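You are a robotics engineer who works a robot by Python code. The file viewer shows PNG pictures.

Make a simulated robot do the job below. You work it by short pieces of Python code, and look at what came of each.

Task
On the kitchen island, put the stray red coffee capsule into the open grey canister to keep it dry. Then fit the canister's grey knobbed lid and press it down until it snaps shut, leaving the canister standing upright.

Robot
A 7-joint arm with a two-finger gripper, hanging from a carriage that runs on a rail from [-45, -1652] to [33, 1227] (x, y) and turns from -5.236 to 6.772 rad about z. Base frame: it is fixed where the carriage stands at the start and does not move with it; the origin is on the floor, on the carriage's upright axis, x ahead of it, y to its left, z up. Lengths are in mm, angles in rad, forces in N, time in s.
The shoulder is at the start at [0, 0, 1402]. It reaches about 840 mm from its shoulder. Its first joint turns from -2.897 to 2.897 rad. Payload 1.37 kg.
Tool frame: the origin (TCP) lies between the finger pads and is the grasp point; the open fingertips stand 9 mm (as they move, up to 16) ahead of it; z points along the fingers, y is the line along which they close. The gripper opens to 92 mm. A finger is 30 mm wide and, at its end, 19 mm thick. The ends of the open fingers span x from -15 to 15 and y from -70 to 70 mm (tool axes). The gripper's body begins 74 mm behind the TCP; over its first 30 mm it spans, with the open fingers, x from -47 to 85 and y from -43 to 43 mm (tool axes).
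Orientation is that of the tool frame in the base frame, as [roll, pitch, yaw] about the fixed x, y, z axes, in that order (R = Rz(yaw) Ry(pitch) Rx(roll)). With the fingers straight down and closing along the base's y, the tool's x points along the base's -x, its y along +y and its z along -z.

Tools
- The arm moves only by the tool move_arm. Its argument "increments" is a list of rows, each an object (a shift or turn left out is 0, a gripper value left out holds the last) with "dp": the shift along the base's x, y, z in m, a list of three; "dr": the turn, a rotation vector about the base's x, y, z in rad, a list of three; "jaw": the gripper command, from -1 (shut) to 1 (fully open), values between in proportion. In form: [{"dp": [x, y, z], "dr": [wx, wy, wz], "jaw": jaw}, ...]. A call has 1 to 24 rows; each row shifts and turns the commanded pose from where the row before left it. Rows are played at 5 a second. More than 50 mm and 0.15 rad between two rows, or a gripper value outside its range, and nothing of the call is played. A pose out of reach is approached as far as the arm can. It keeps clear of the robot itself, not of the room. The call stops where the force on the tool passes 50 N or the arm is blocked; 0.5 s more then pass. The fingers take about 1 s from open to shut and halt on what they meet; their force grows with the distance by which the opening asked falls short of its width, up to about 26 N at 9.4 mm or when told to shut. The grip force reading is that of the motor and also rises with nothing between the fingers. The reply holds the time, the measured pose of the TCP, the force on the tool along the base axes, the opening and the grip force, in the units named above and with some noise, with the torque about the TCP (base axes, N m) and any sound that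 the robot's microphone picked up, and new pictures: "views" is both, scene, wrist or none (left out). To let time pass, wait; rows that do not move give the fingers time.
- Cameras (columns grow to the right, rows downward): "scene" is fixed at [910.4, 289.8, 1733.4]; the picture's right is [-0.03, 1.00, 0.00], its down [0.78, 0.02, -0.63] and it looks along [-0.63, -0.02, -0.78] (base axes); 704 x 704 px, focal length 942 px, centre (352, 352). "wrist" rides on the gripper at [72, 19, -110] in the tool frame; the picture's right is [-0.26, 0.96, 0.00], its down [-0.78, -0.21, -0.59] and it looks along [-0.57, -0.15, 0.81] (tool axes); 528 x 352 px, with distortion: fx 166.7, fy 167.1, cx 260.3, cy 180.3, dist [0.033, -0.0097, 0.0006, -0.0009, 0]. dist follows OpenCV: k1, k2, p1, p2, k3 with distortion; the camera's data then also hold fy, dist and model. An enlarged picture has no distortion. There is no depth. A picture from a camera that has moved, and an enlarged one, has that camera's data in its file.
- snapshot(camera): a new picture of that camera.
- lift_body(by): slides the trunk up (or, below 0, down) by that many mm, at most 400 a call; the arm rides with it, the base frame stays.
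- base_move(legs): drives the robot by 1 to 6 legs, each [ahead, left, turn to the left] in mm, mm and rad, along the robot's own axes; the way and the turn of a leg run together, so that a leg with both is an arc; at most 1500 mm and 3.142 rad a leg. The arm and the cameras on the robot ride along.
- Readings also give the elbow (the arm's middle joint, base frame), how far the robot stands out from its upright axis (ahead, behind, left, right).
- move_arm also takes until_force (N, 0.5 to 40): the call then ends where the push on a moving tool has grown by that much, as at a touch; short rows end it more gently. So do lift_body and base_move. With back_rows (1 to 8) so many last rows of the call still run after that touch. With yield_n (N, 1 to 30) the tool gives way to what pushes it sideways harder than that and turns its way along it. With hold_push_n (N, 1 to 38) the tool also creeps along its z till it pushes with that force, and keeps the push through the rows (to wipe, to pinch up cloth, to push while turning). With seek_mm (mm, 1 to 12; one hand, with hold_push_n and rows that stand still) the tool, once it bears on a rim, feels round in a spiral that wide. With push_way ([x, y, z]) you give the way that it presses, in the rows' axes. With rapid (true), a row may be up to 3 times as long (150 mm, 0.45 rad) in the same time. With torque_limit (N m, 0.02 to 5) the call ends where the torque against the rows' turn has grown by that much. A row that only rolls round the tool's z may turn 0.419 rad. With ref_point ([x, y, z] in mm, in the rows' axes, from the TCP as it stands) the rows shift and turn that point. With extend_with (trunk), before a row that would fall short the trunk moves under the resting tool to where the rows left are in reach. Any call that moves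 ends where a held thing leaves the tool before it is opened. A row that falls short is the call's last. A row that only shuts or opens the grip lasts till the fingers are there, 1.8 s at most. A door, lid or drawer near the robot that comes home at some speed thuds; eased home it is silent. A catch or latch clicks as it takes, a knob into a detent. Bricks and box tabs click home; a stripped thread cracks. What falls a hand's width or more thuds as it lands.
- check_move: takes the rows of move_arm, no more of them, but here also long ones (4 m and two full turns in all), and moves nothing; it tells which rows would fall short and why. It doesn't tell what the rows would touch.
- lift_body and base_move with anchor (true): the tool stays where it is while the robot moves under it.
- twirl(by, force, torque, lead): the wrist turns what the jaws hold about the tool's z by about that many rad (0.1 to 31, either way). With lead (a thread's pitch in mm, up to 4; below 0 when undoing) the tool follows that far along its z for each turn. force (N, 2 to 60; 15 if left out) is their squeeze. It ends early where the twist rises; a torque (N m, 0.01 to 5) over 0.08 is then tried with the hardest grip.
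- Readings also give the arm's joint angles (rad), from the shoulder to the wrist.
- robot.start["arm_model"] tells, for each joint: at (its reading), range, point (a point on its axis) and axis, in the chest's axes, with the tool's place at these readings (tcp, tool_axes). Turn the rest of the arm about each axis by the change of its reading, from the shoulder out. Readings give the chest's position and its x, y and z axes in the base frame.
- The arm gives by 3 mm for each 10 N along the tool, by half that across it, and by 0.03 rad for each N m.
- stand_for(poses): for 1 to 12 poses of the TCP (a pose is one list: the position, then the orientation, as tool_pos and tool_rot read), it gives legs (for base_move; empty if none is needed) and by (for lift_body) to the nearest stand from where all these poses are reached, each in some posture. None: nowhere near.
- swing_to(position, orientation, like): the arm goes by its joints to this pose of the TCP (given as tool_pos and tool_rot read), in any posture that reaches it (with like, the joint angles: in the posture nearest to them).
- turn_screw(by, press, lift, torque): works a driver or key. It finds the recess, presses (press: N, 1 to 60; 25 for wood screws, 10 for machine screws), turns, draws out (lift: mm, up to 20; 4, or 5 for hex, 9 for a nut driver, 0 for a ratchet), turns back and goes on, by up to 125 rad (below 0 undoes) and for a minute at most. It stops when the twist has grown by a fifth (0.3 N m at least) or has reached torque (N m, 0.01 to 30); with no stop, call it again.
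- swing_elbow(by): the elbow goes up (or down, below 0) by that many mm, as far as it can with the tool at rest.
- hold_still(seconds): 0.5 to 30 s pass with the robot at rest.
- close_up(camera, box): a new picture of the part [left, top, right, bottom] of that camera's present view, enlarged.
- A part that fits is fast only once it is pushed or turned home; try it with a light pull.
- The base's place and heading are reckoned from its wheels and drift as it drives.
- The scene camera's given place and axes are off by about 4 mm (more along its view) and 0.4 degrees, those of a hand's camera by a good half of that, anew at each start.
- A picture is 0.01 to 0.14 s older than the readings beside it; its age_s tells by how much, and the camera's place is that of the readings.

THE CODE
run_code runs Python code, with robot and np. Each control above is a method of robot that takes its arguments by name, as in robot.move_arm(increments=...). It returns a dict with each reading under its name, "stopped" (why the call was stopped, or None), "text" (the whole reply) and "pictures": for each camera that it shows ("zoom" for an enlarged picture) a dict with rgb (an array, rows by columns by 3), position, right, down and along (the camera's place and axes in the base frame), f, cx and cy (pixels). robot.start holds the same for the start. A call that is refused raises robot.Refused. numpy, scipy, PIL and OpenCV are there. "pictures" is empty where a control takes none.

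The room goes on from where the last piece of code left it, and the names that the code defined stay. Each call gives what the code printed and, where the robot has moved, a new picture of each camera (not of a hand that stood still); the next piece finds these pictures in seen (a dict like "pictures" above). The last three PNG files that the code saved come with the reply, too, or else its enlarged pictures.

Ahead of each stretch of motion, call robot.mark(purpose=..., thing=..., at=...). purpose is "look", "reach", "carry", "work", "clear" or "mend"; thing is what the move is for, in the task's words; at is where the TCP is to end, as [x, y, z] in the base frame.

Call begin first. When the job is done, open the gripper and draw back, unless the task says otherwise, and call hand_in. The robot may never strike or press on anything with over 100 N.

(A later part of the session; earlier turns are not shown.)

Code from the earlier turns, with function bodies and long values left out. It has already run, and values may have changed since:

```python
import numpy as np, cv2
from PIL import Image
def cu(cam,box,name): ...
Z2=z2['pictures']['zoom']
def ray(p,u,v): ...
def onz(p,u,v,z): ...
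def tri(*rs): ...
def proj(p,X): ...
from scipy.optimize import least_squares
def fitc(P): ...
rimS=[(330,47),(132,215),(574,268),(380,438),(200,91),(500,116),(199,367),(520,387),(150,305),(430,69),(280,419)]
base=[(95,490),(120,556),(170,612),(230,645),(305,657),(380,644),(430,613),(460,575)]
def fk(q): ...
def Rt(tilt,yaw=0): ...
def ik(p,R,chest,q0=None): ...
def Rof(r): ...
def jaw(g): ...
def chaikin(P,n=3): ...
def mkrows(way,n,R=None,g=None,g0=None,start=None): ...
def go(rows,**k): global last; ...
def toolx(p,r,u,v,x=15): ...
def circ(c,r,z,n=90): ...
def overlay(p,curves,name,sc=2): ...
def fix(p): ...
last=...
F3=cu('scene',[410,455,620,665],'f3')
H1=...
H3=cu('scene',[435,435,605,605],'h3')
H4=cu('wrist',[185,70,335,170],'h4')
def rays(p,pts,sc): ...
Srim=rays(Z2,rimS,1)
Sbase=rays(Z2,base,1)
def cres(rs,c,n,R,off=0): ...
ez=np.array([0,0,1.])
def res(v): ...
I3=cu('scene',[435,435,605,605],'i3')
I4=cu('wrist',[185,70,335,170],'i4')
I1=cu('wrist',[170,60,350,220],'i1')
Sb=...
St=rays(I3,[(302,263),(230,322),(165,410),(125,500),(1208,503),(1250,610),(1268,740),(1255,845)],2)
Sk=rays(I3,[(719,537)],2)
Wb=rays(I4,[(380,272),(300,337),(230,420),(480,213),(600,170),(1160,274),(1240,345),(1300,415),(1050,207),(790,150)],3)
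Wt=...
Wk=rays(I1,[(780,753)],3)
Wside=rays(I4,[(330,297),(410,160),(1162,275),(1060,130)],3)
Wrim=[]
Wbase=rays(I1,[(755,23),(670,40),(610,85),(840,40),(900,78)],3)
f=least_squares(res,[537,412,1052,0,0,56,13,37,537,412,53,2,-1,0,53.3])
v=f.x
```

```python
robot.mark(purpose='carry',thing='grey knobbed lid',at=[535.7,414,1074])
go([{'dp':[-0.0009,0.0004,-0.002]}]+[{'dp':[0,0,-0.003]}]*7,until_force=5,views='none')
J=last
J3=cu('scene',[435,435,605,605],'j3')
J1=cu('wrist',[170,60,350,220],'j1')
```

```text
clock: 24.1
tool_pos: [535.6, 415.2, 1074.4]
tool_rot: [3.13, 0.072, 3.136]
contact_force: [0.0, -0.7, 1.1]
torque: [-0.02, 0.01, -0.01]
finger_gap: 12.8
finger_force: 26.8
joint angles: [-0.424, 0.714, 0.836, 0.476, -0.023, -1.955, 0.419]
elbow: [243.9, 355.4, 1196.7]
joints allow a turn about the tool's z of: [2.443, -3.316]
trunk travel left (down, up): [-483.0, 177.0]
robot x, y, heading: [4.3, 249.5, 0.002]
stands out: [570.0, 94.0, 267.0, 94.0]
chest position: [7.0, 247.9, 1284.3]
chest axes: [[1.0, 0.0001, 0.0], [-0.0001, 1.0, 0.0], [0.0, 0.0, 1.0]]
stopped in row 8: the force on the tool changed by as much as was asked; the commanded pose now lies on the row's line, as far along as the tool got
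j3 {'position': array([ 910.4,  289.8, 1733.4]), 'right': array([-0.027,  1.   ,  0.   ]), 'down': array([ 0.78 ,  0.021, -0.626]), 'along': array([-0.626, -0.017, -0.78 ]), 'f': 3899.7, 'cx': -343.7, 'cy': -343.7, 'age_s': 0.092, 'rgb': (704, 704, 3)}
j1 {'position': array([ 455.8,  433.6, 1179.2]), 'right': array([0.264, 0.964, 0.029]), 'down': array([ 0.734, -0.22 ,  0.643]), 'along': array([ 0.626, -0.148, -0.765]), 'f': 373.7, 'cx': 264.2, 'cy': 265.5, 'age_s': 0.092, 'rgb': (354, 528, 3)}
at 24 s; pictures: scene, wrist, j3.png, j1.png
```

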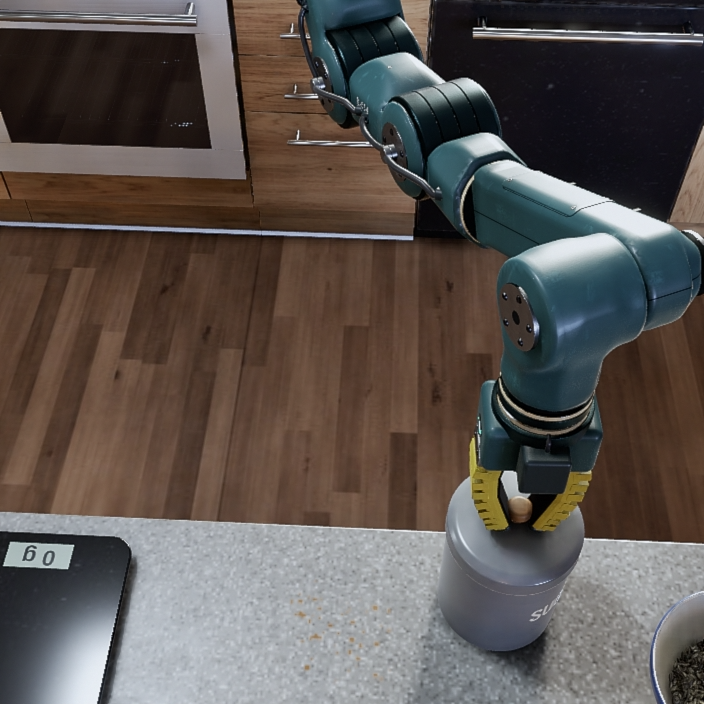

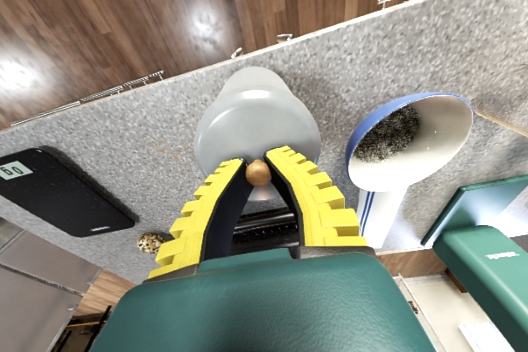

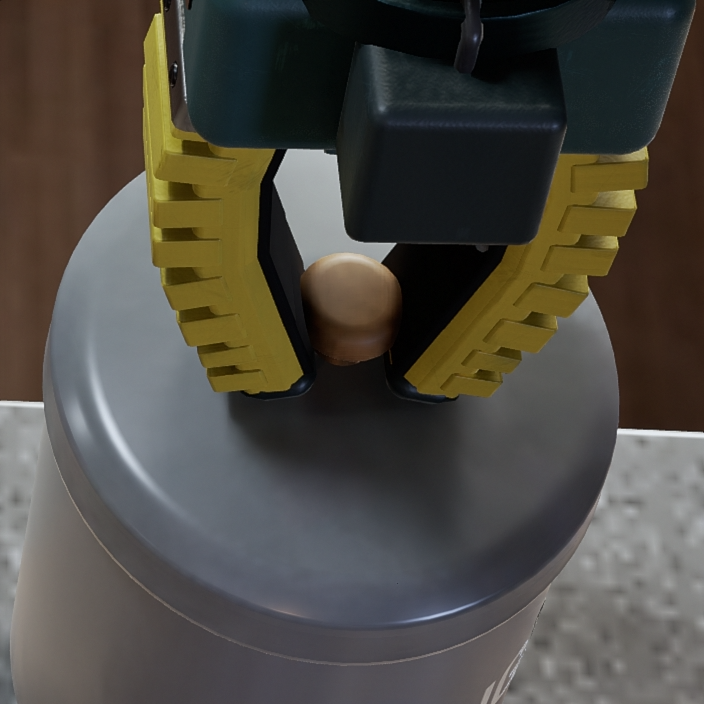

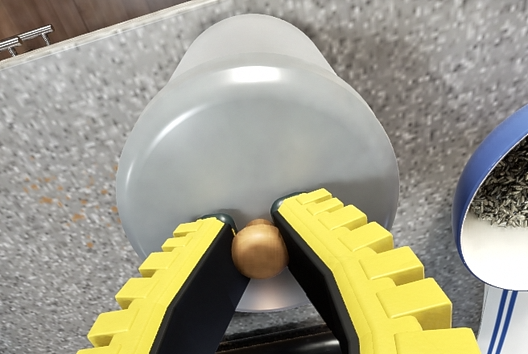

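```python
robot.mark(purpose='work',thing='grey knobbed lid',at=[535.6,415,1070])
go([{'dp':[0,0,0]}]*7,hold_push_n=34,push_way=[0,0,-1],views='none')
K=last
K3=cu('scene',[435,435,605,605],'k3')
K1=cu('wrist',[170,60,350,220],'k1')
```

```text
clock: 25.6
tool_pos: [536.2, 415.6, 1069.5]
tool_rot: [3.126, 0.082, 3.135]
contact_force: [-10.4, -2.4, 33.4]
mean force: [-7.42, -0.01, 21.96]
torque: [-0.06, 0.36, -0.03]
finger_gap: 15.6
finger_force: 25.0
joint angles: [-0.422, 0.693, 0.841, 0.49, -0.023, -1.944, 0.419]
elbow: [240.6, 351.7, 1192.1]
joints allow a turn about the tool's z of: [2.443, -3.316]
trunk travel left (down, up): [-483.0, 177.0]
robot x, y, heading: [4.2, 249.5, 0.002]
stands out: [570.0, 94.0, 266.0, 94.0]
chest position: [5.7, 248.3, 1285.4]
chest axes: [[1.0, 0.0001, 0.0007], [-0.0001, 1.0, 0.0005], [-0.0007, -0.0005, 1.0]]
heard: snap
k3 {'position': array([ 910.4,  289.8, 1733.4]), 'right': array([-0.027,  1.   ,  0.   ]), 'down': array([ 0.78 ,  0.021, -0.626]), 'along': array([-0.626, -0.017, -0.78 ]), 'f': 3899.7, 'cx': -343.7, 'cy': -343.7, 'age_s': 0.112, 'rgb': (704, 704, 3)}
k1 {'position': array([ 455.9,  432. , 1174.1]), 'right': array([0.265, 0.964, 0.035]), 'down': array([ 0.728, -0.224,  0.648]), 'along': array([ 0.632, -0.146, -0.761]), 'f': 373.7, 'cx': 264.2, 'cy': 265.5, 'age_s': 0.112, 'rgb': (354, 528, 3)}
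at 26 s; pictures: scene, wrist, k3.png, k1.png
```

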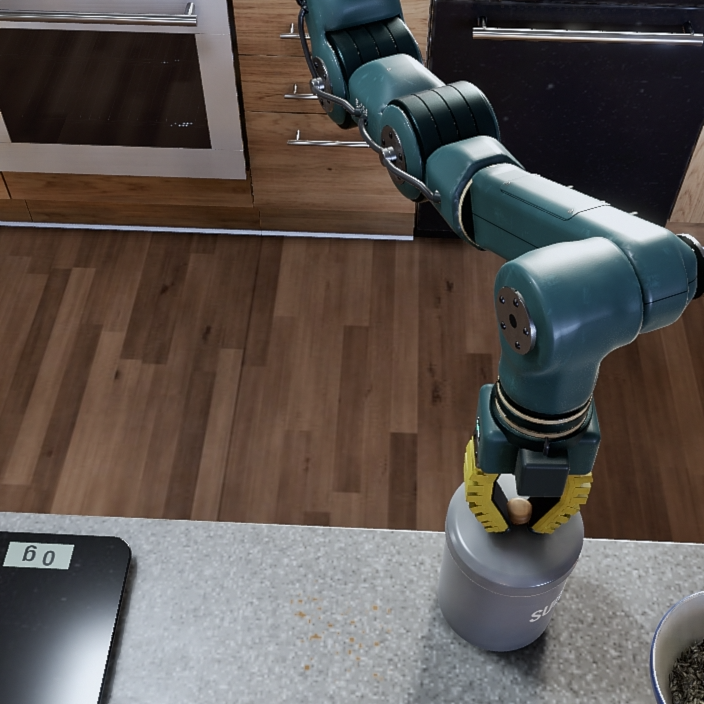

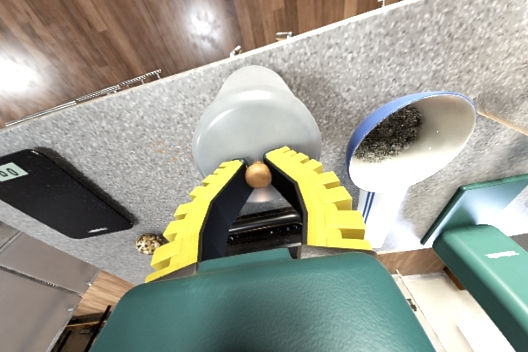

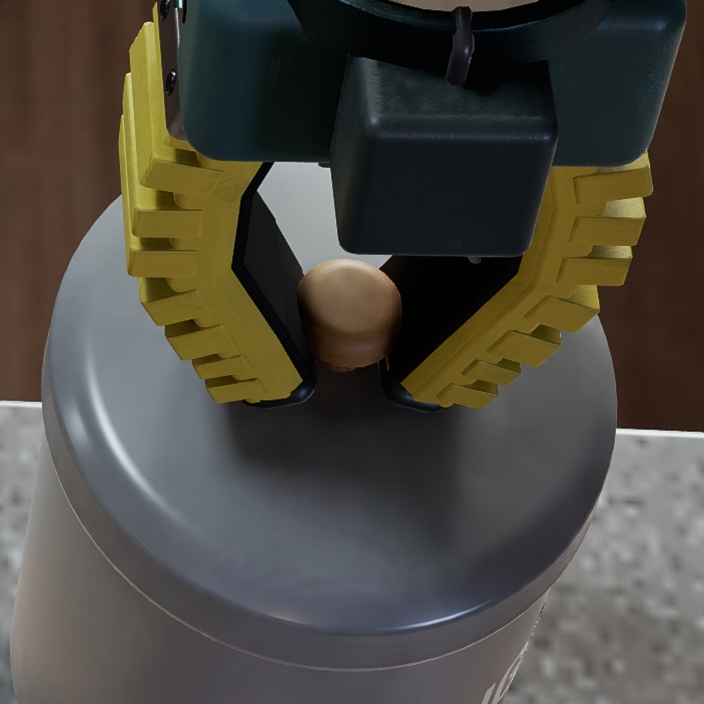

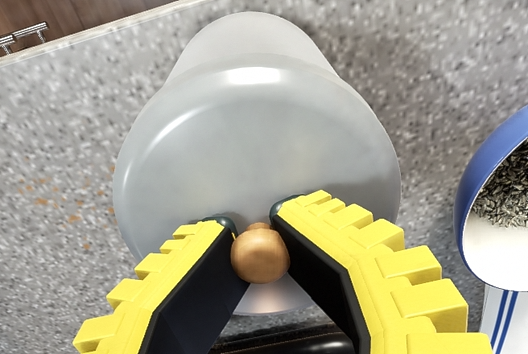

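```python
robot.mark(purpose='work',thing='grey knobbed lid',at=[535.6,415,1076])
go([{'dp':[0,0,0.006]},{'dp':[0,0,0.005]},{'dp':[0,0,0.003]},{'dp':[0,0,0.0025]},{},{}],views='none')
L=last
L3=cu('scene',[410,455,620,665],'l3')
L4=cu('scene',[435,435,605,605],'l4')
Image.fromarray(np.vstack([F3['rgb'][450:704],L3['rgb'][450:704]])).save('cmp.png')
```

```text
clock: 26.9
tool_pos: [536.1, 414.7, 1071.9]
tool_rot: [3.131, 0.077, 3.136]
contact_force: [-3.4, 0.9, 8.3]
mean force: [-3.05, 1.48, 8.2]
torque: [-0.01, 0.04, -0.02]
finger_gap: 15.1
finger_force: 24.9
joint angles: [-0.422, 0.709, 0.833, 0.48, -0.023, -1.95, 0.417]
elbow: [243.1, 353.0, 1196.2]
joints allow a turn about the tool's z of: [2.443, -3.316]
trunk travel left (down, up): [-483.0, 177.0]
robot x, y, heading: [4.3, 249.5, 0.002]
stands out: [570.0, 94.0, 267.0, 94.0]
chest position: [5.3, 248.2, 1285.2]
chest axes: [[1.0, 0.0001, 0.0002], [-0.0001, 1.0, 0.0003], [-0.0002, -0.0003, 1.0]]
l3 {'position': array([ 910.4,  289.8, 1733.4]), 'right': array([-0.027,  1.   ,  0.   ]), 'down': array([ 0.78 ,  0.021, -0.626]), 'along': array([-0.626, -0.017, -0.78 ]), 'f': 3156.9, 'cx': -194.4, 'cy': -345.3, 'age_s': 0.108, 'rgb': (704, 704, 3)}
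l4 {'position': array([ 910.4,  289.8, 1733.4]), 'right': array([-0.027,  1.   ,  0.   ]), 'down': array([ 0.78 ,  0.021, -0.626]), 'along': array([-0.626, -0.017, -0.78 ]), 'f': 3899.7, 'cx': -343.7, 'cy': -343.7, 'age_s': 0.108, 'rgb': (704, 704, 3)}
at 27 s; pictures: scene, wrist, l3.png, l4.png, cmp.png
```

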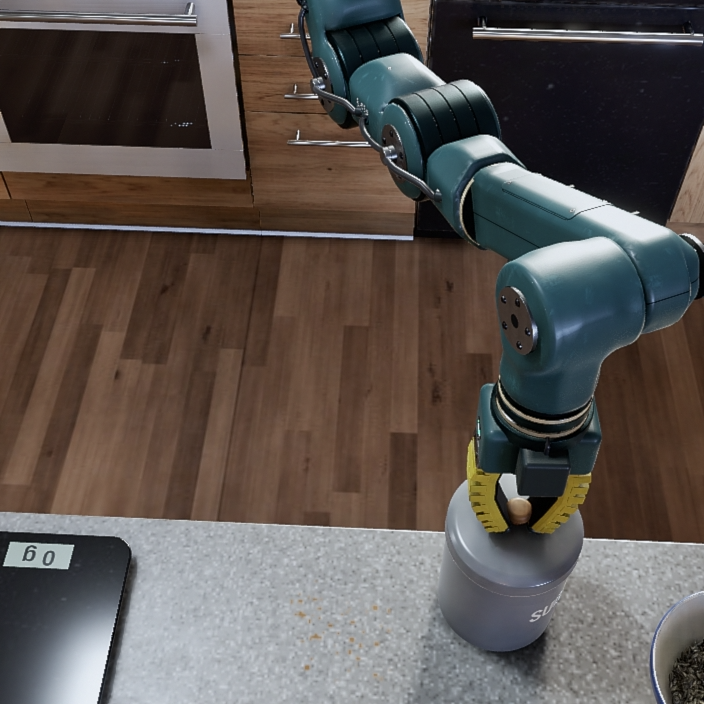

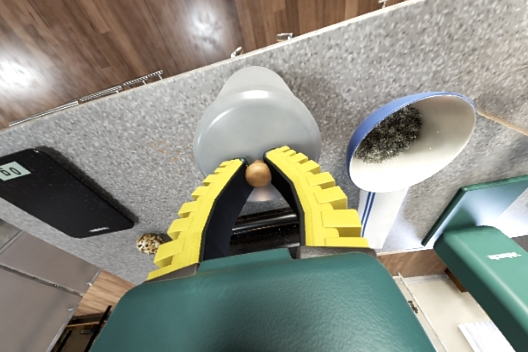

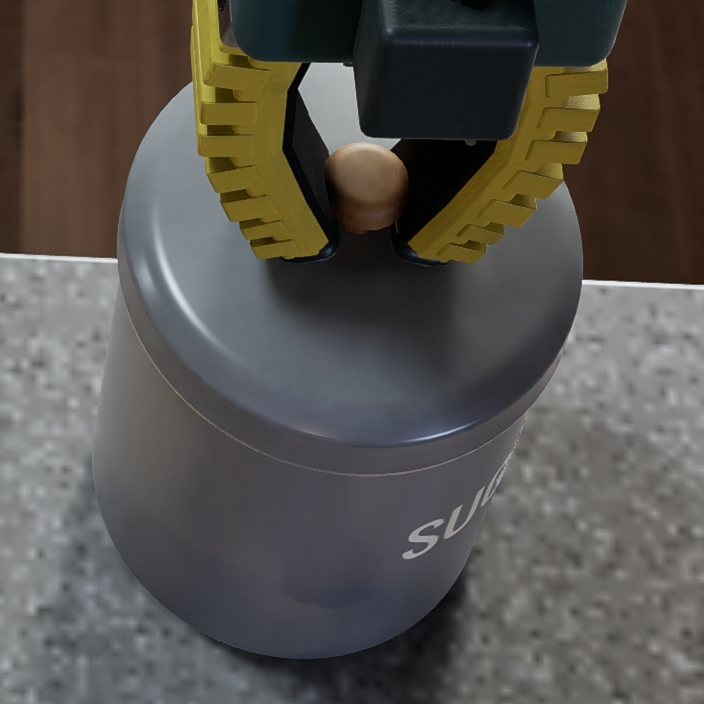

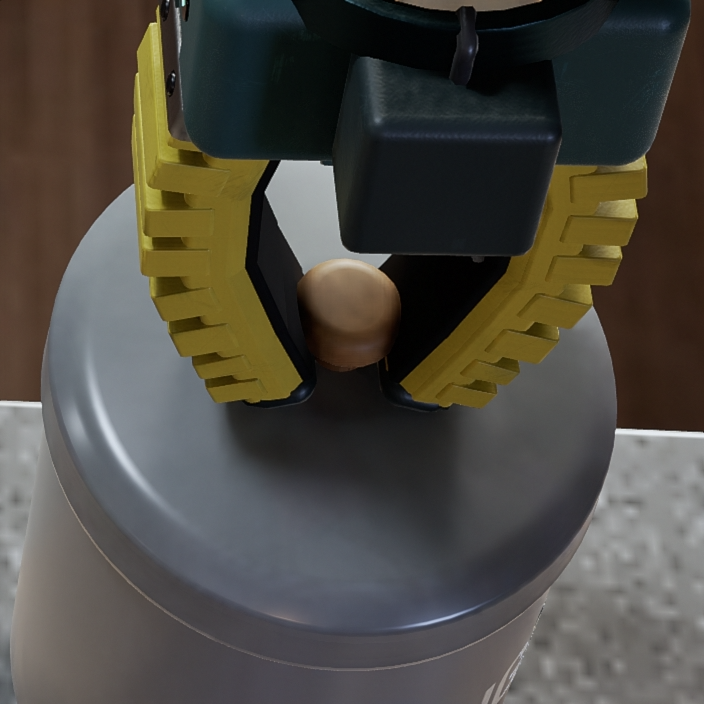

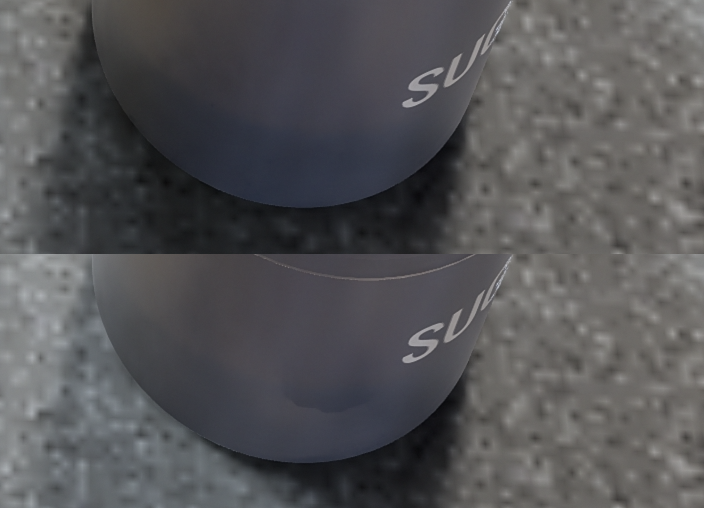

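```python
robot.mark(purpose='work',thing='grey knobbed lid',at=[535.6,415,1077])
go([{'dp':[0,0,0.005]},{'dp':[0,0,0.004]},{'dp':[0,0,0.0025]},{},{}],views='none')
M=last
M3=cu('scene',[410,455,620,665],'m3')
Image.fromarray(np.hstack([L3['rgb'][:,60:620],M3['rgb'][:,60:620]])).save('cmp.png')
def shift(a,b,box):
    x0,y0,x1,y1=box;t=a[y0:y1,x0:x1];r=cv2.matchTemplate(b[y0-25:y1+25,x0-25:x1+25],t,cv2.TM_CCOEFF_NORMED);_,m,_,l=cv2.minMaxLoc(r);return l[0]-25,l[1]-25,round(m,2)
print('label',shift(L3['rgb'],M3['rgb'],(400,490,480,565)),'lid edge',shift(L3['rgb'],M3['rgb'],(200,400,450,480)),'knob',shift(L3['rgb'],M3['rgb'],(330,140,405,230)))
```

```text
clock: 28.0
tool_pos: [535.8, 414.2, 1076.5]
tool_rot: [3.131, 0.071, 3.136]
contact_force: [0.4, 1.0, -0.9]
mean force: [0.13, -0.05, -0.06]
torque: [0.02, -0.02, 0.0]
finger_gap: 14.0
finger_force: 26.4
joint angles: [-0.421, 0.724, 0.853, 0.443, -0.023, -1.951, 0.417]
elbow: [244.9, 351.6, 1204.6]
joints allow a turn about the tool's z of: [2.443, -3.316]
trunk travel left (down, up): [-483.0, 177.0]
robot x, y, heading: [4.3, 249.5, 0.002]
stands out: [570.0, 94.0, 266.0, 94.0]
chest position: [5.8, 247.5, 1283.9]
chest axes: [[1.0, 0.0, 0.0], [0.0, 1.0, 0.0], [0.0, 0.0, 1.0]]
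heard: pop
m3 {'position': array([ 910.4,  289.8, 1733.4]), 'right': array([-0.027,  1.   ,  0.   ]), 'down': array([ 0.78 ,  0.021, -0.626]), 'along': array([-0.626, -0.017, -0.78 ]), 'f': 3156.9, 'cx': -194.4, 'cy': -345.3, 'age_s': 0.11, 'rgb': (704, 704, 3)}
label (0, 0, 1.0) lid edge (-1, -11, 0.95) knob (0, -13, 1.0)
at 28 s; pictures: scene, wrist, m3.png, cmp.png
```

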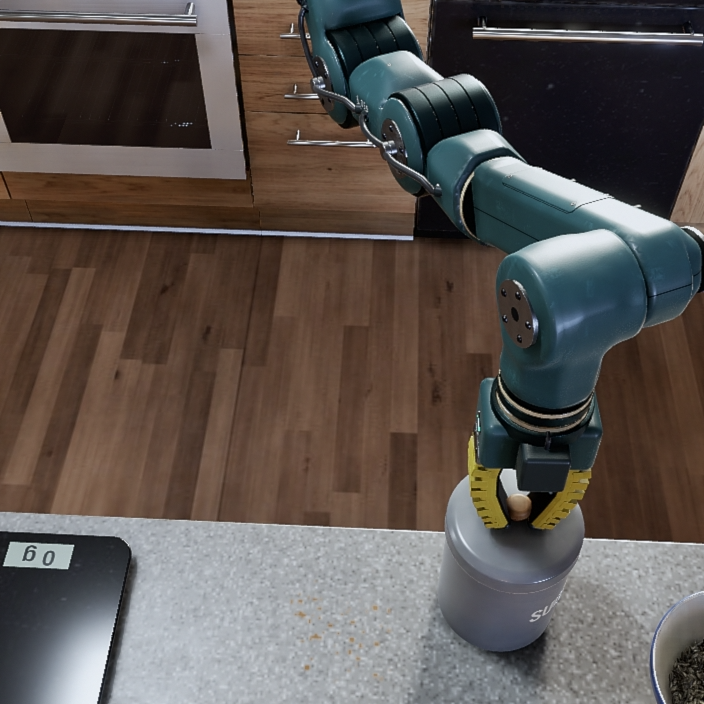

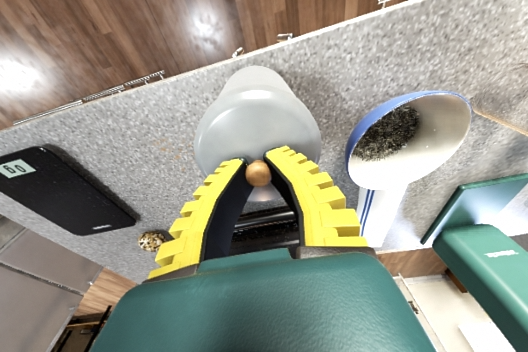

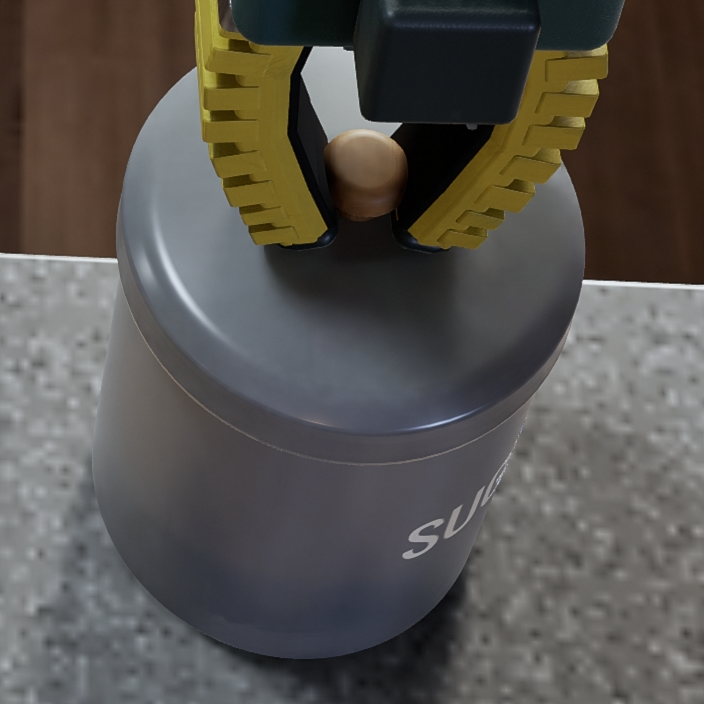

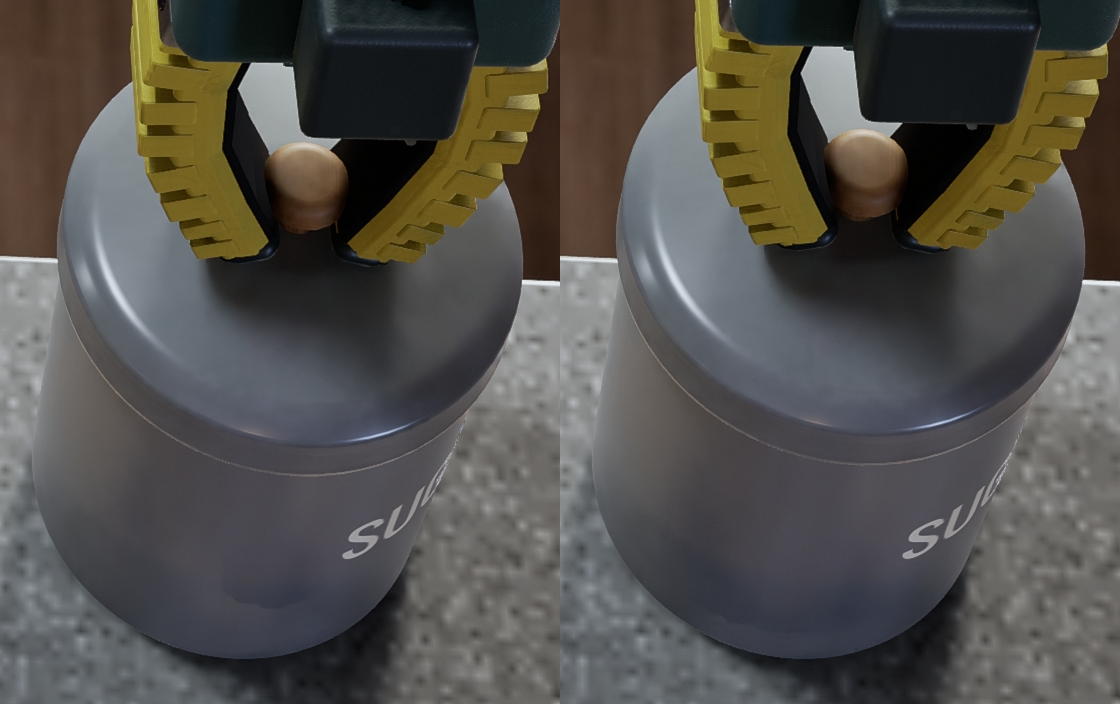

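```python
robot.mark(purpose='mend',thing='grey knobbed lid',at=[535.6,414.5,1093])
go([{'dp':[0,0,0.008]},{'dp':[0,0,0.008]},{},{}],views='none')
N=last
N3=cu('scene',[435,435,605,605],'n3')
N4=cu('wrist',[185,70,335,170],'n4')
N1=cu('wrist',[170,60,350,220],'n1')
Image.fromarray(N4['rgb']).resize((1584,1062),Image.BICUBIC).save('n4b.png')
Image.fromarray(N3['rgb']).resize((1408,1408),Image.BICUBIC).save('n3b.png')
Image.fromarray(N1['rgb']).resize((1584,1062),Image.BICUBIC).save('n1b.png')
```

```text
clock: 29.0
tool_pos: [535.6, 413.3, 1093.6]
tool_rot: [3.131, 0.074, 3.135]
contact_force: [-0.8, -0.4, -0.8]
mean force: [0.2, 0.1, -0.73]
torque: [0.03, -0.01, 0.0]
finger_gap: 14.0
finger_force: 25.9
joint angles: [-0.422, 0.754, 0.859, 0.438, -0.023, -1.977, 0.415]
elbow: [243.0, 355.7, 1212.3]
joints allow a turn about the tool's z of: [2.443, -3.316]
trunk travel left (down, up): [-483.0, 177.0]
robot x, y, heading: [4.3, 249.5, 0.002]
stands out: [570.0, 94.0, 266.0, 94.0]
chest position: [5.9, 247.5, 1283.9]
chest axes: [[1.0, 0.0001, 0.0], [-0.0001, 1.0, 0.0], [0.0, 0.0, 1.0]]
n3 {'position': array([ 910.4,  289.8, 1733.4]), 'right': array([-0.027,  1.   ,  0.   ]), 'down': array([ 0.78 ,  0.021, -0.626]), 'along': array([-0.626, -0.017, -0.78 ]), 'f': 3899.7, 'cx': -343.7, 'cy': -343.7, 'age_s': 0.112, 'rgb': (704, 704, 3)}
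n4 {'position': array([ 455.9,  431.7, 1198.7]), 'right': array([0.265, 0.964, 0.029]), 'down': array([ 0.734, -0.221,  0.642]), 'along': array([ 0.625, -0.149, -0.766]), 'f': 590.5, 'cx': 264.6, 'cy': 387.9, 'age_s': 0.113, 'rgb': (354, 528, 3)}
n1 {'position': array([ 455.9,  431.7, 1198.7]), 'right': array([0.265, 0.964, 0.029]), 'down': array([ 0.734, -0.221,  0.642]), 'along': array([ 0.625, -0.149, -0.766]), 'f': 373.7, 'cx': 264.2, 'cy': 265.5, 'age_s': 0.113, 'rgb': (354, 528, 3)}
at 29 s; pictures: scene, wrist, n4b.png, n3b.png, n1b.png
```

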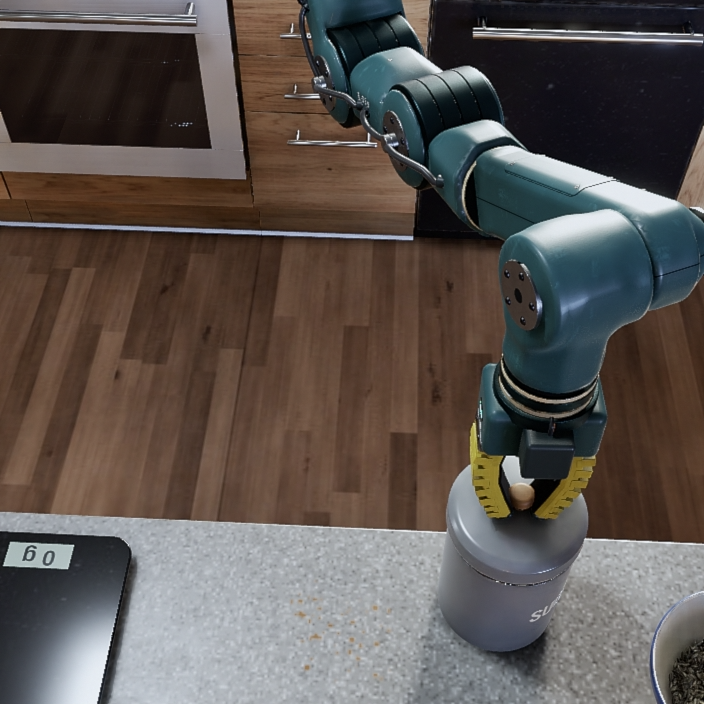

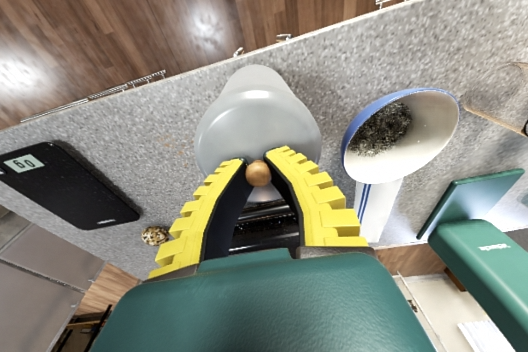

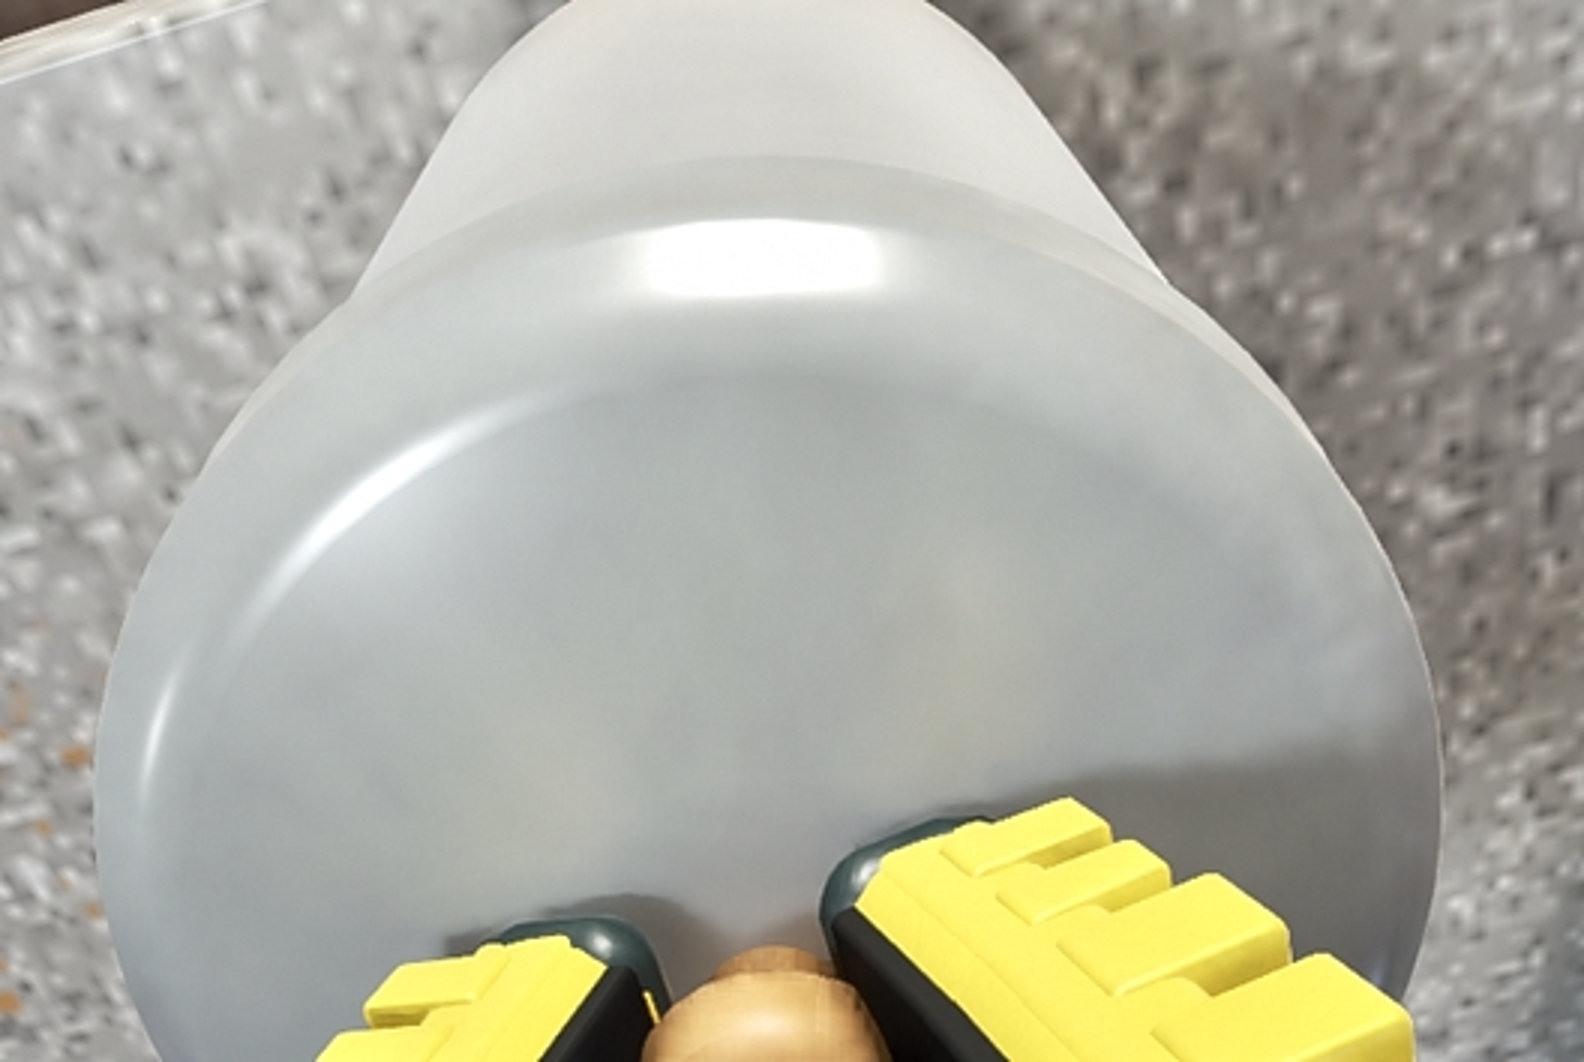

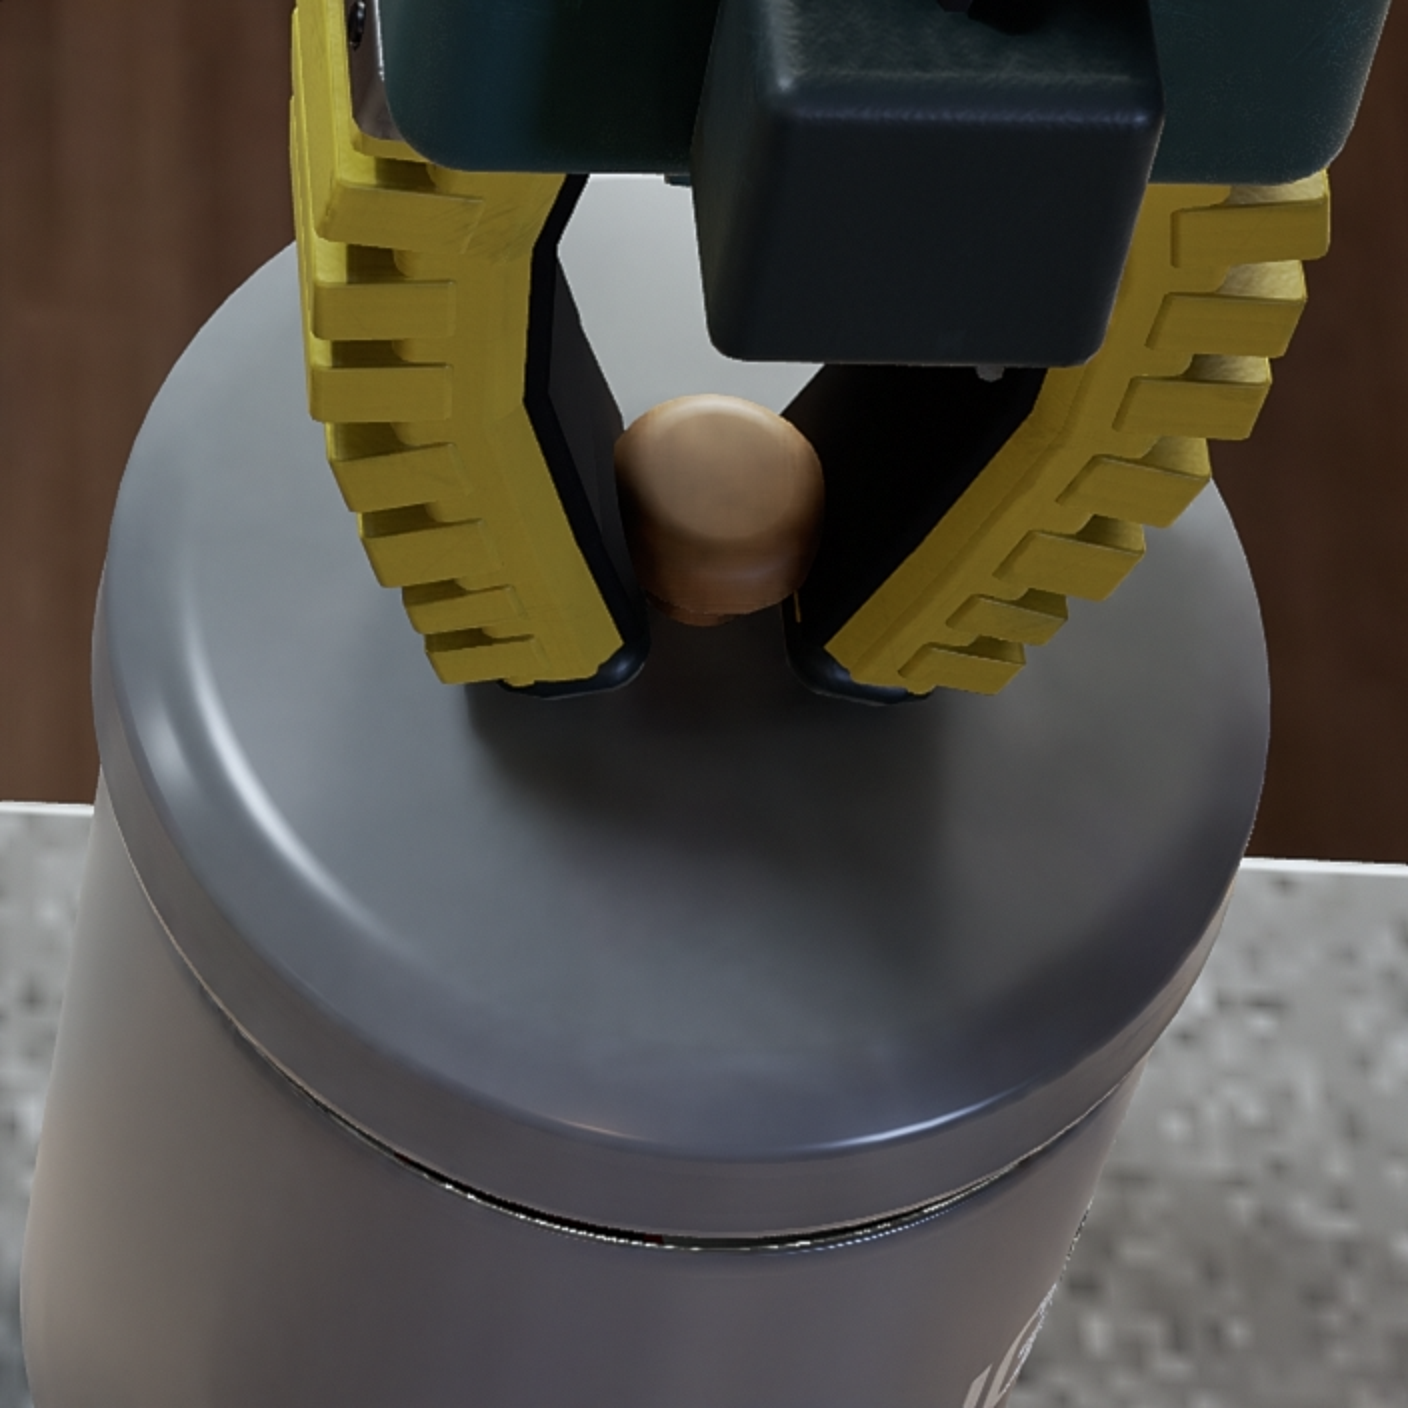

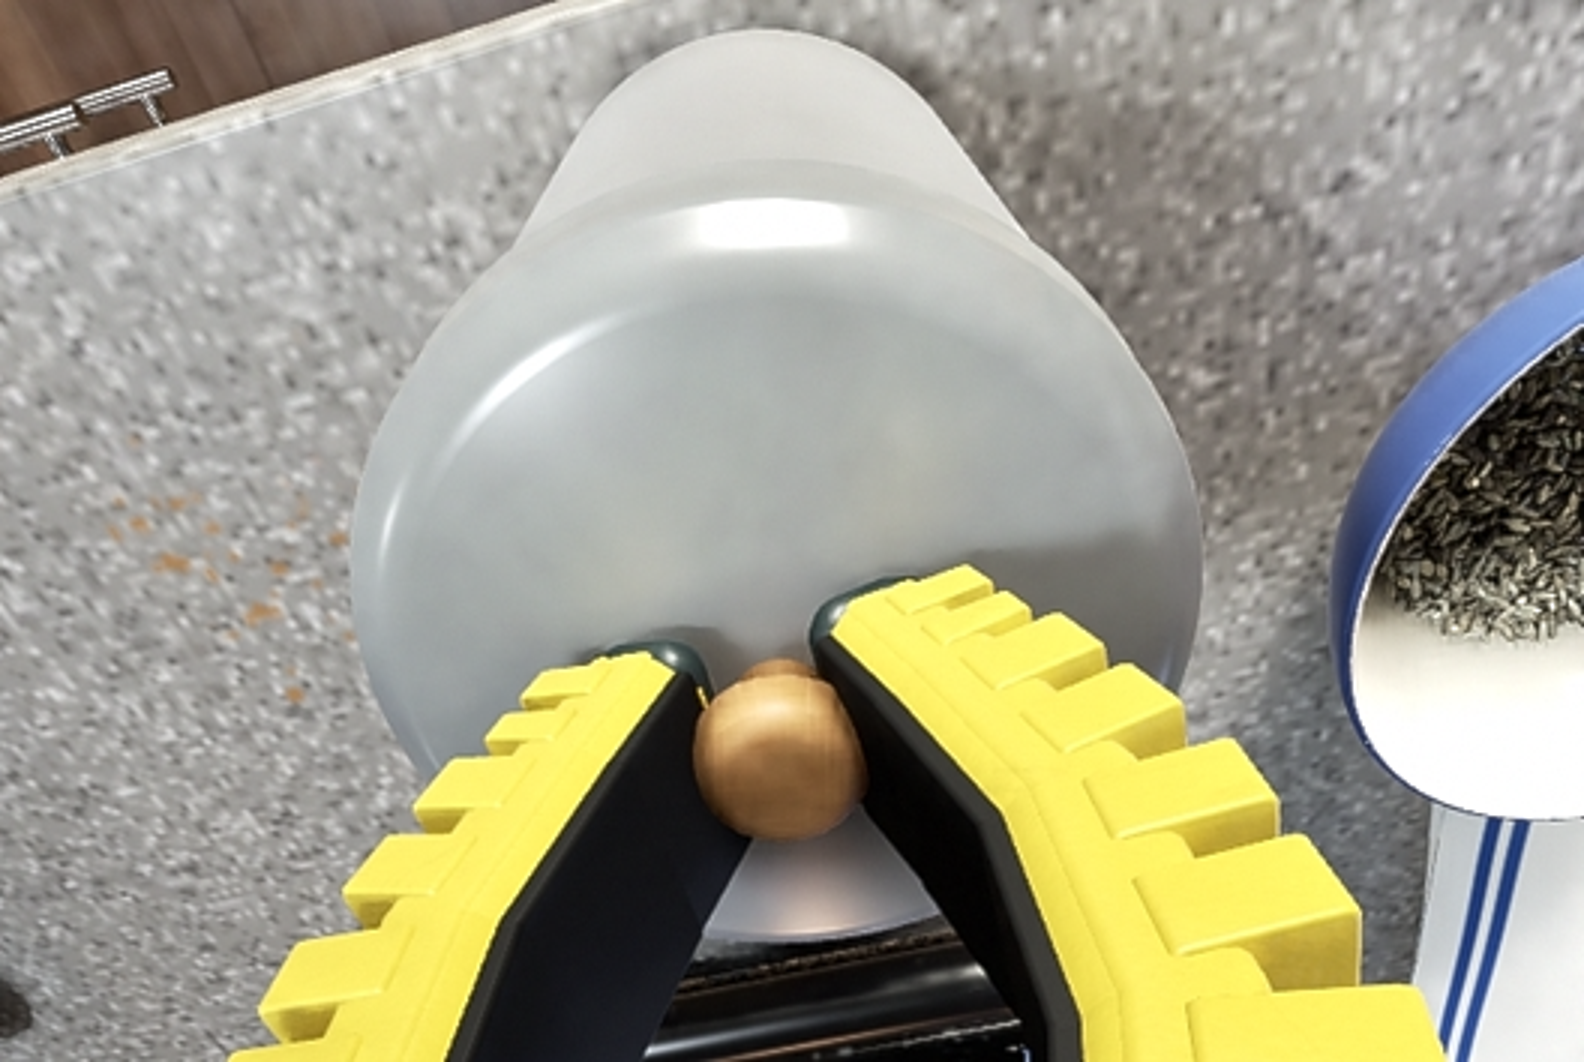

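```python
Sb=rays(N3,[(92,670),(100,755),(120,832),(160,922),(240,1030),(330,1108),(450,1178),(560,1216),(660,1234),(750,1237),(900,1213),(1000,1172),(1100,1103),(1165,1030)],2)
St=rays(N3,[(295,241),(230,295),(165,380),(125,470),(1215,483),(1252,580),(1270,710),(1257,820)],2)
Sk=rays(N3,[(719,504)],2)
Wb=rays(N4,[(350,299),(300,342),(230,424),(480,218),(600,175),(1168,282),(1240,345),(1300,413),(1050,211),(790,156)],3)
Wt=rays(N4,[(95,790),(112,660),(153,555),(105,920),(146,1055),(1442,780),(1429,660),(1393,560),(1431,900)],3)+rays(N1,[(800,942),(900,927),(720,938)],3)
Wk=rays(N1,[(780,757)],3)
Wside=rays(N4,[(356,290),(435,160),(1162,275),(1060,135)],3)
Wbase=rays(N1,[(760,29),(680,45),(620,90),(840,45),(900,85)],3)
f=least_squares(res,[537,412,1052,0,0,56,13,37,537,412,53,2,-1,0,53.3])
print(f.x,np.abs(f.fun).max(),f.fun.std())
v=f.x;print('lid bottom rel. rim',v[:3]-[v[8],v[9],1048],'tilt',v[3:5])
```

```text
[ 537.363  411.568 1055.201   -0.016   -0.004   55.497   15.705   38.61   537.43   412.193   52.933    2.458   -0.411   -1.321   53.308] 0.7047421252165691 0.22849410227057648
lid bottom rel. rim [-0.068 -0.626  7.201] tilt [-0.016 -0.004]
at 29 s; pictures: none, as the robot has not moved
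```

```python
robot.mark(purpose='mend',thing='grey knobbed lid',at=[536,414.5,1069])
go([{'dp':[0.0004,0.0005,-0.004],'dr':[-0.003,0.014,0]},{'dp':[0,0,-0.005]},{'dp':[0,0,-0.005]},{'dp':[0,0,-0.004]}],until_force=5,views='none')
if last['tool_pos'][2]<1078:
    go([{'dp':[0,0,0]}]*10,hold_push_n=38,push_way=[-0.08,0,-1],views='none')
O=last
O3=cu('scene',[410,455,620,665],'o3')
O1=cu('wrist',[170,60,350,220],'o1')
print('label',shift(L3['rgb'],O3['rgb'],(400,490,480,565)),'lid edge',shift(L3['rgb'],O3['rgb'],(200,400,450,480)),'knob',shift(L3['rgb'],O3['rgb'],(330,140,405,230)))
```

```text
clock: 30.2
tool_pos: [535.9, 413.8, 1075.3]
tool_rot: [3.133, 0.055, 3.136]
contact_force: [-0.8, -0.3, -0.6]
torque: [0.02, -0.05, -0.02]
finger_gap: 14.0
finger_force: 26.1
joint angles: [-0.421, 0.742, 0.836, 0.431, -0.016, -1.955, 0.419]
elbow: [244.5, 353.0, 1204.9]
joints allow a turn about the tool's z of: [2.443, -3.316]
trunk travel left (down, up): [-483.0, 177.0]
robot x, y, heading: [4.3, 249.5, 0.002]
stands out: [571.0, 94.0, 267.0, 94.0]
chest position: [5.8, 247.5, 1283.9]
chest axes: [[1.0, 0.0001, -0.0001], [-0.0001, 1.0, 0.0], [0.0001, 0.0, 1.0]]
clock: 32.4
tool_pos: [536.6, 414.7, 1069.3]
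tool_rot: [3.127, 0.069, 3.134]
contact_force: [-8.4, -1.2, 38.6]
mean force: [-5.09, -1.62, 26.15]
torque: [-0.05, 0.48, -0.01]
finger_gap: 15.0
finger_force: 24.5
joint angles: [-0.421, 0.707, 0.848, 0.452, -0.016, -1.941, 0.421]
elbow: [241.2, 354.2, 1197.3]
joints allow a turn about the tool's z of: [2.443, -3.316]
trunk travel left (down, up): [-483.0, 177.0]
robot x, y, heading: [4.2, 249.5, 0.002]
stands out: [571.0, 94.0, 266.0, 94.0]
chest position: [6.9, 249.0, 1284.1]
chest axes: [[1.0, 0.0, 0.0013], [0.0, 1.0, 0.0005], [-0.0013, -0.0005, 1.0]]
heard: snap
o3 {'position': array([ 910.4,  289.8, 1733.4]), 'right': array([-0.027,  1.   ,  0.   ]), 'down': array([ 0.78 ,  0.021, -0.626]), 'along': array([-0.626, -0.017, -0.78 ]), 'f': 3156.9, 'cx': -194.4, 'cy': -345.3, 'age_s': 0.12, 'rgb': (704, 704, 3)}
o1 {'position': array([ 457.1,  431.6, 1174.7]), 'right': array([0.267, 0.963, 0.033]), 'down': array([ 0.737, -0.226,  0.637]), 'along': array([ 0.621, -0.146, -0.77 ]), 'f': 373.7, 'cx': 264.2, 'cy': 265.5, 'age_s': 0.12, 'rgb': (354, 528, 3)}
label (0, 1, 0.98) lid edge (1, 1, 0.98) knob (3, 8, 0.9)
at 32 s; pictures: scene, wrist, o3.png, o1.png
```

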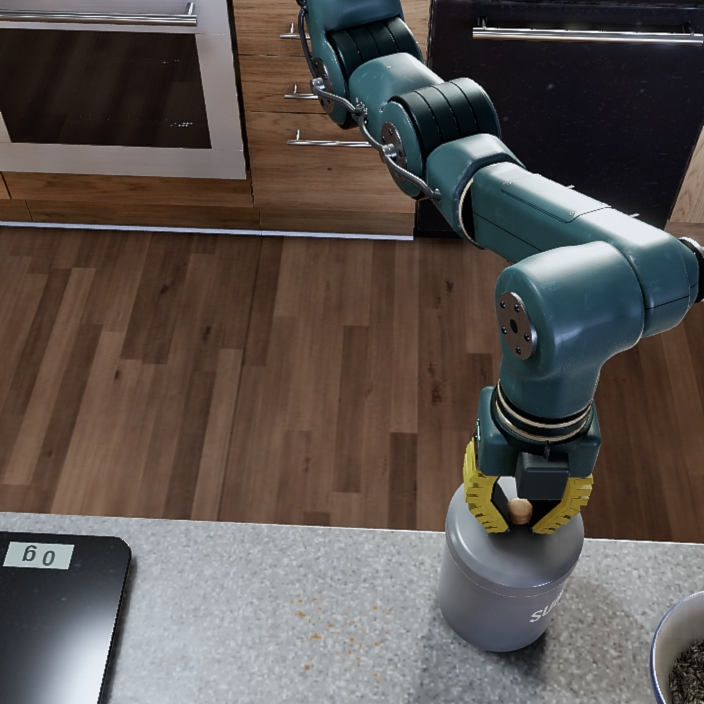

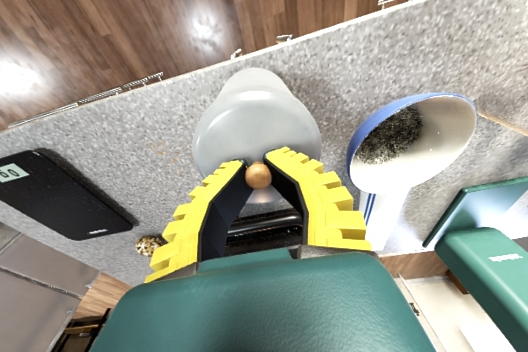

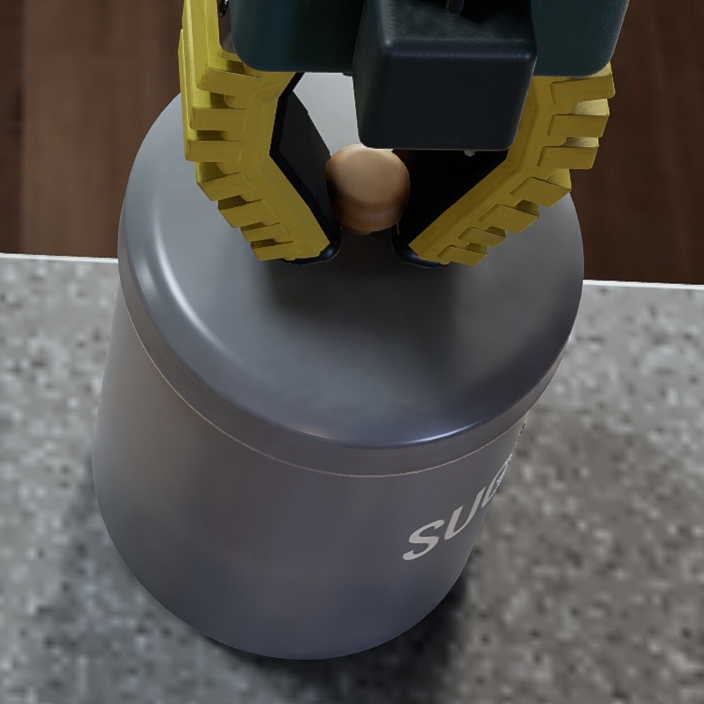

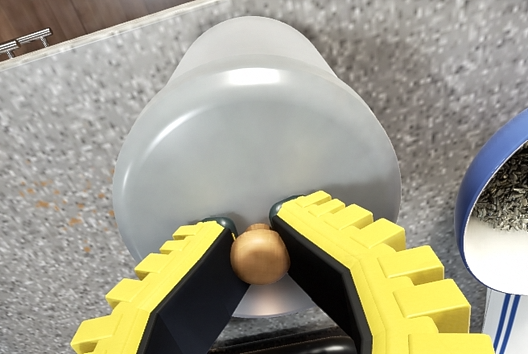

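```python
robot.mark(purpose='work',thing='grey knobbed lid',at=[536,414.5,1073])
go([{'dp':[0.0007,0,0.009]},{'dp':[0.0007,0,0.009]},{'dp':[0.0005,0,0.006]},{},{},{}],views='none')
P=last
P3=cu('scene',[410,455,620,665],'p3')
print('label',shift(L3['rgb'],P3['rgb'],(400,490,480,565)),'lid edge',shift(L3['rgb'],P3['rgb'],(200,400,450,480)),'knob',shift(L3['rgb'],P3['rgb'],(330,155,405,230)))
```

```text
clock: 33.7
tool_pos: [536.7, 414.5, 1071.8]
tool_rot: [3.132, 0.058, 3.136]
contact_force: [1.0, 1.6, 3.0]
mean force: [1.12, 0.9, 1.88]
torque: [-0.02, -0.02, -0.03]
finger_gap: 14.7
finger_force: 24.9
joint angles: [-0.419, 0.728, 0.838, 0.442, -0.016, -1.95, 0.417]
elbow: [244.6, 351.8, 1202.9]
joints allow a turn about the tool's z of: [2.443, -3.316]
trunk travel left (down, up): [-483.0, 177.0]
robot x, y, heading: [4.3, 249.5, 0.002]
stands out: [571.0, 94.0, 266.0, 94.0]
chest position: [6.0, 247.7, 1284.1]
chest axes: [[1.0, 0.0001, 0.0003], [-0.0001, 1.0, 0.0002], [-0.0003, -0.0002, 1.0]]
p3 {'position': array([ 910.4,  289.8, 1733.4]), 'right': array([-0.027,  1.   ,  0.   ]), 'down': array([ 0.78 ,  0.021, -0.626]), 'along': array([-0.626, -0.017, -0.78 ]), 'f': 3156.9, 'cx': -194.4, 'cy': -345.3, 'age_s': 0.089, 'rgb': (704, 704, 3)}
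label (0, -2, 0.97) lid edge (-2, -3, 0.97) knob (-3, -3, 1.0)
at 34 s; pictures: scene, wrist, p3.png
```

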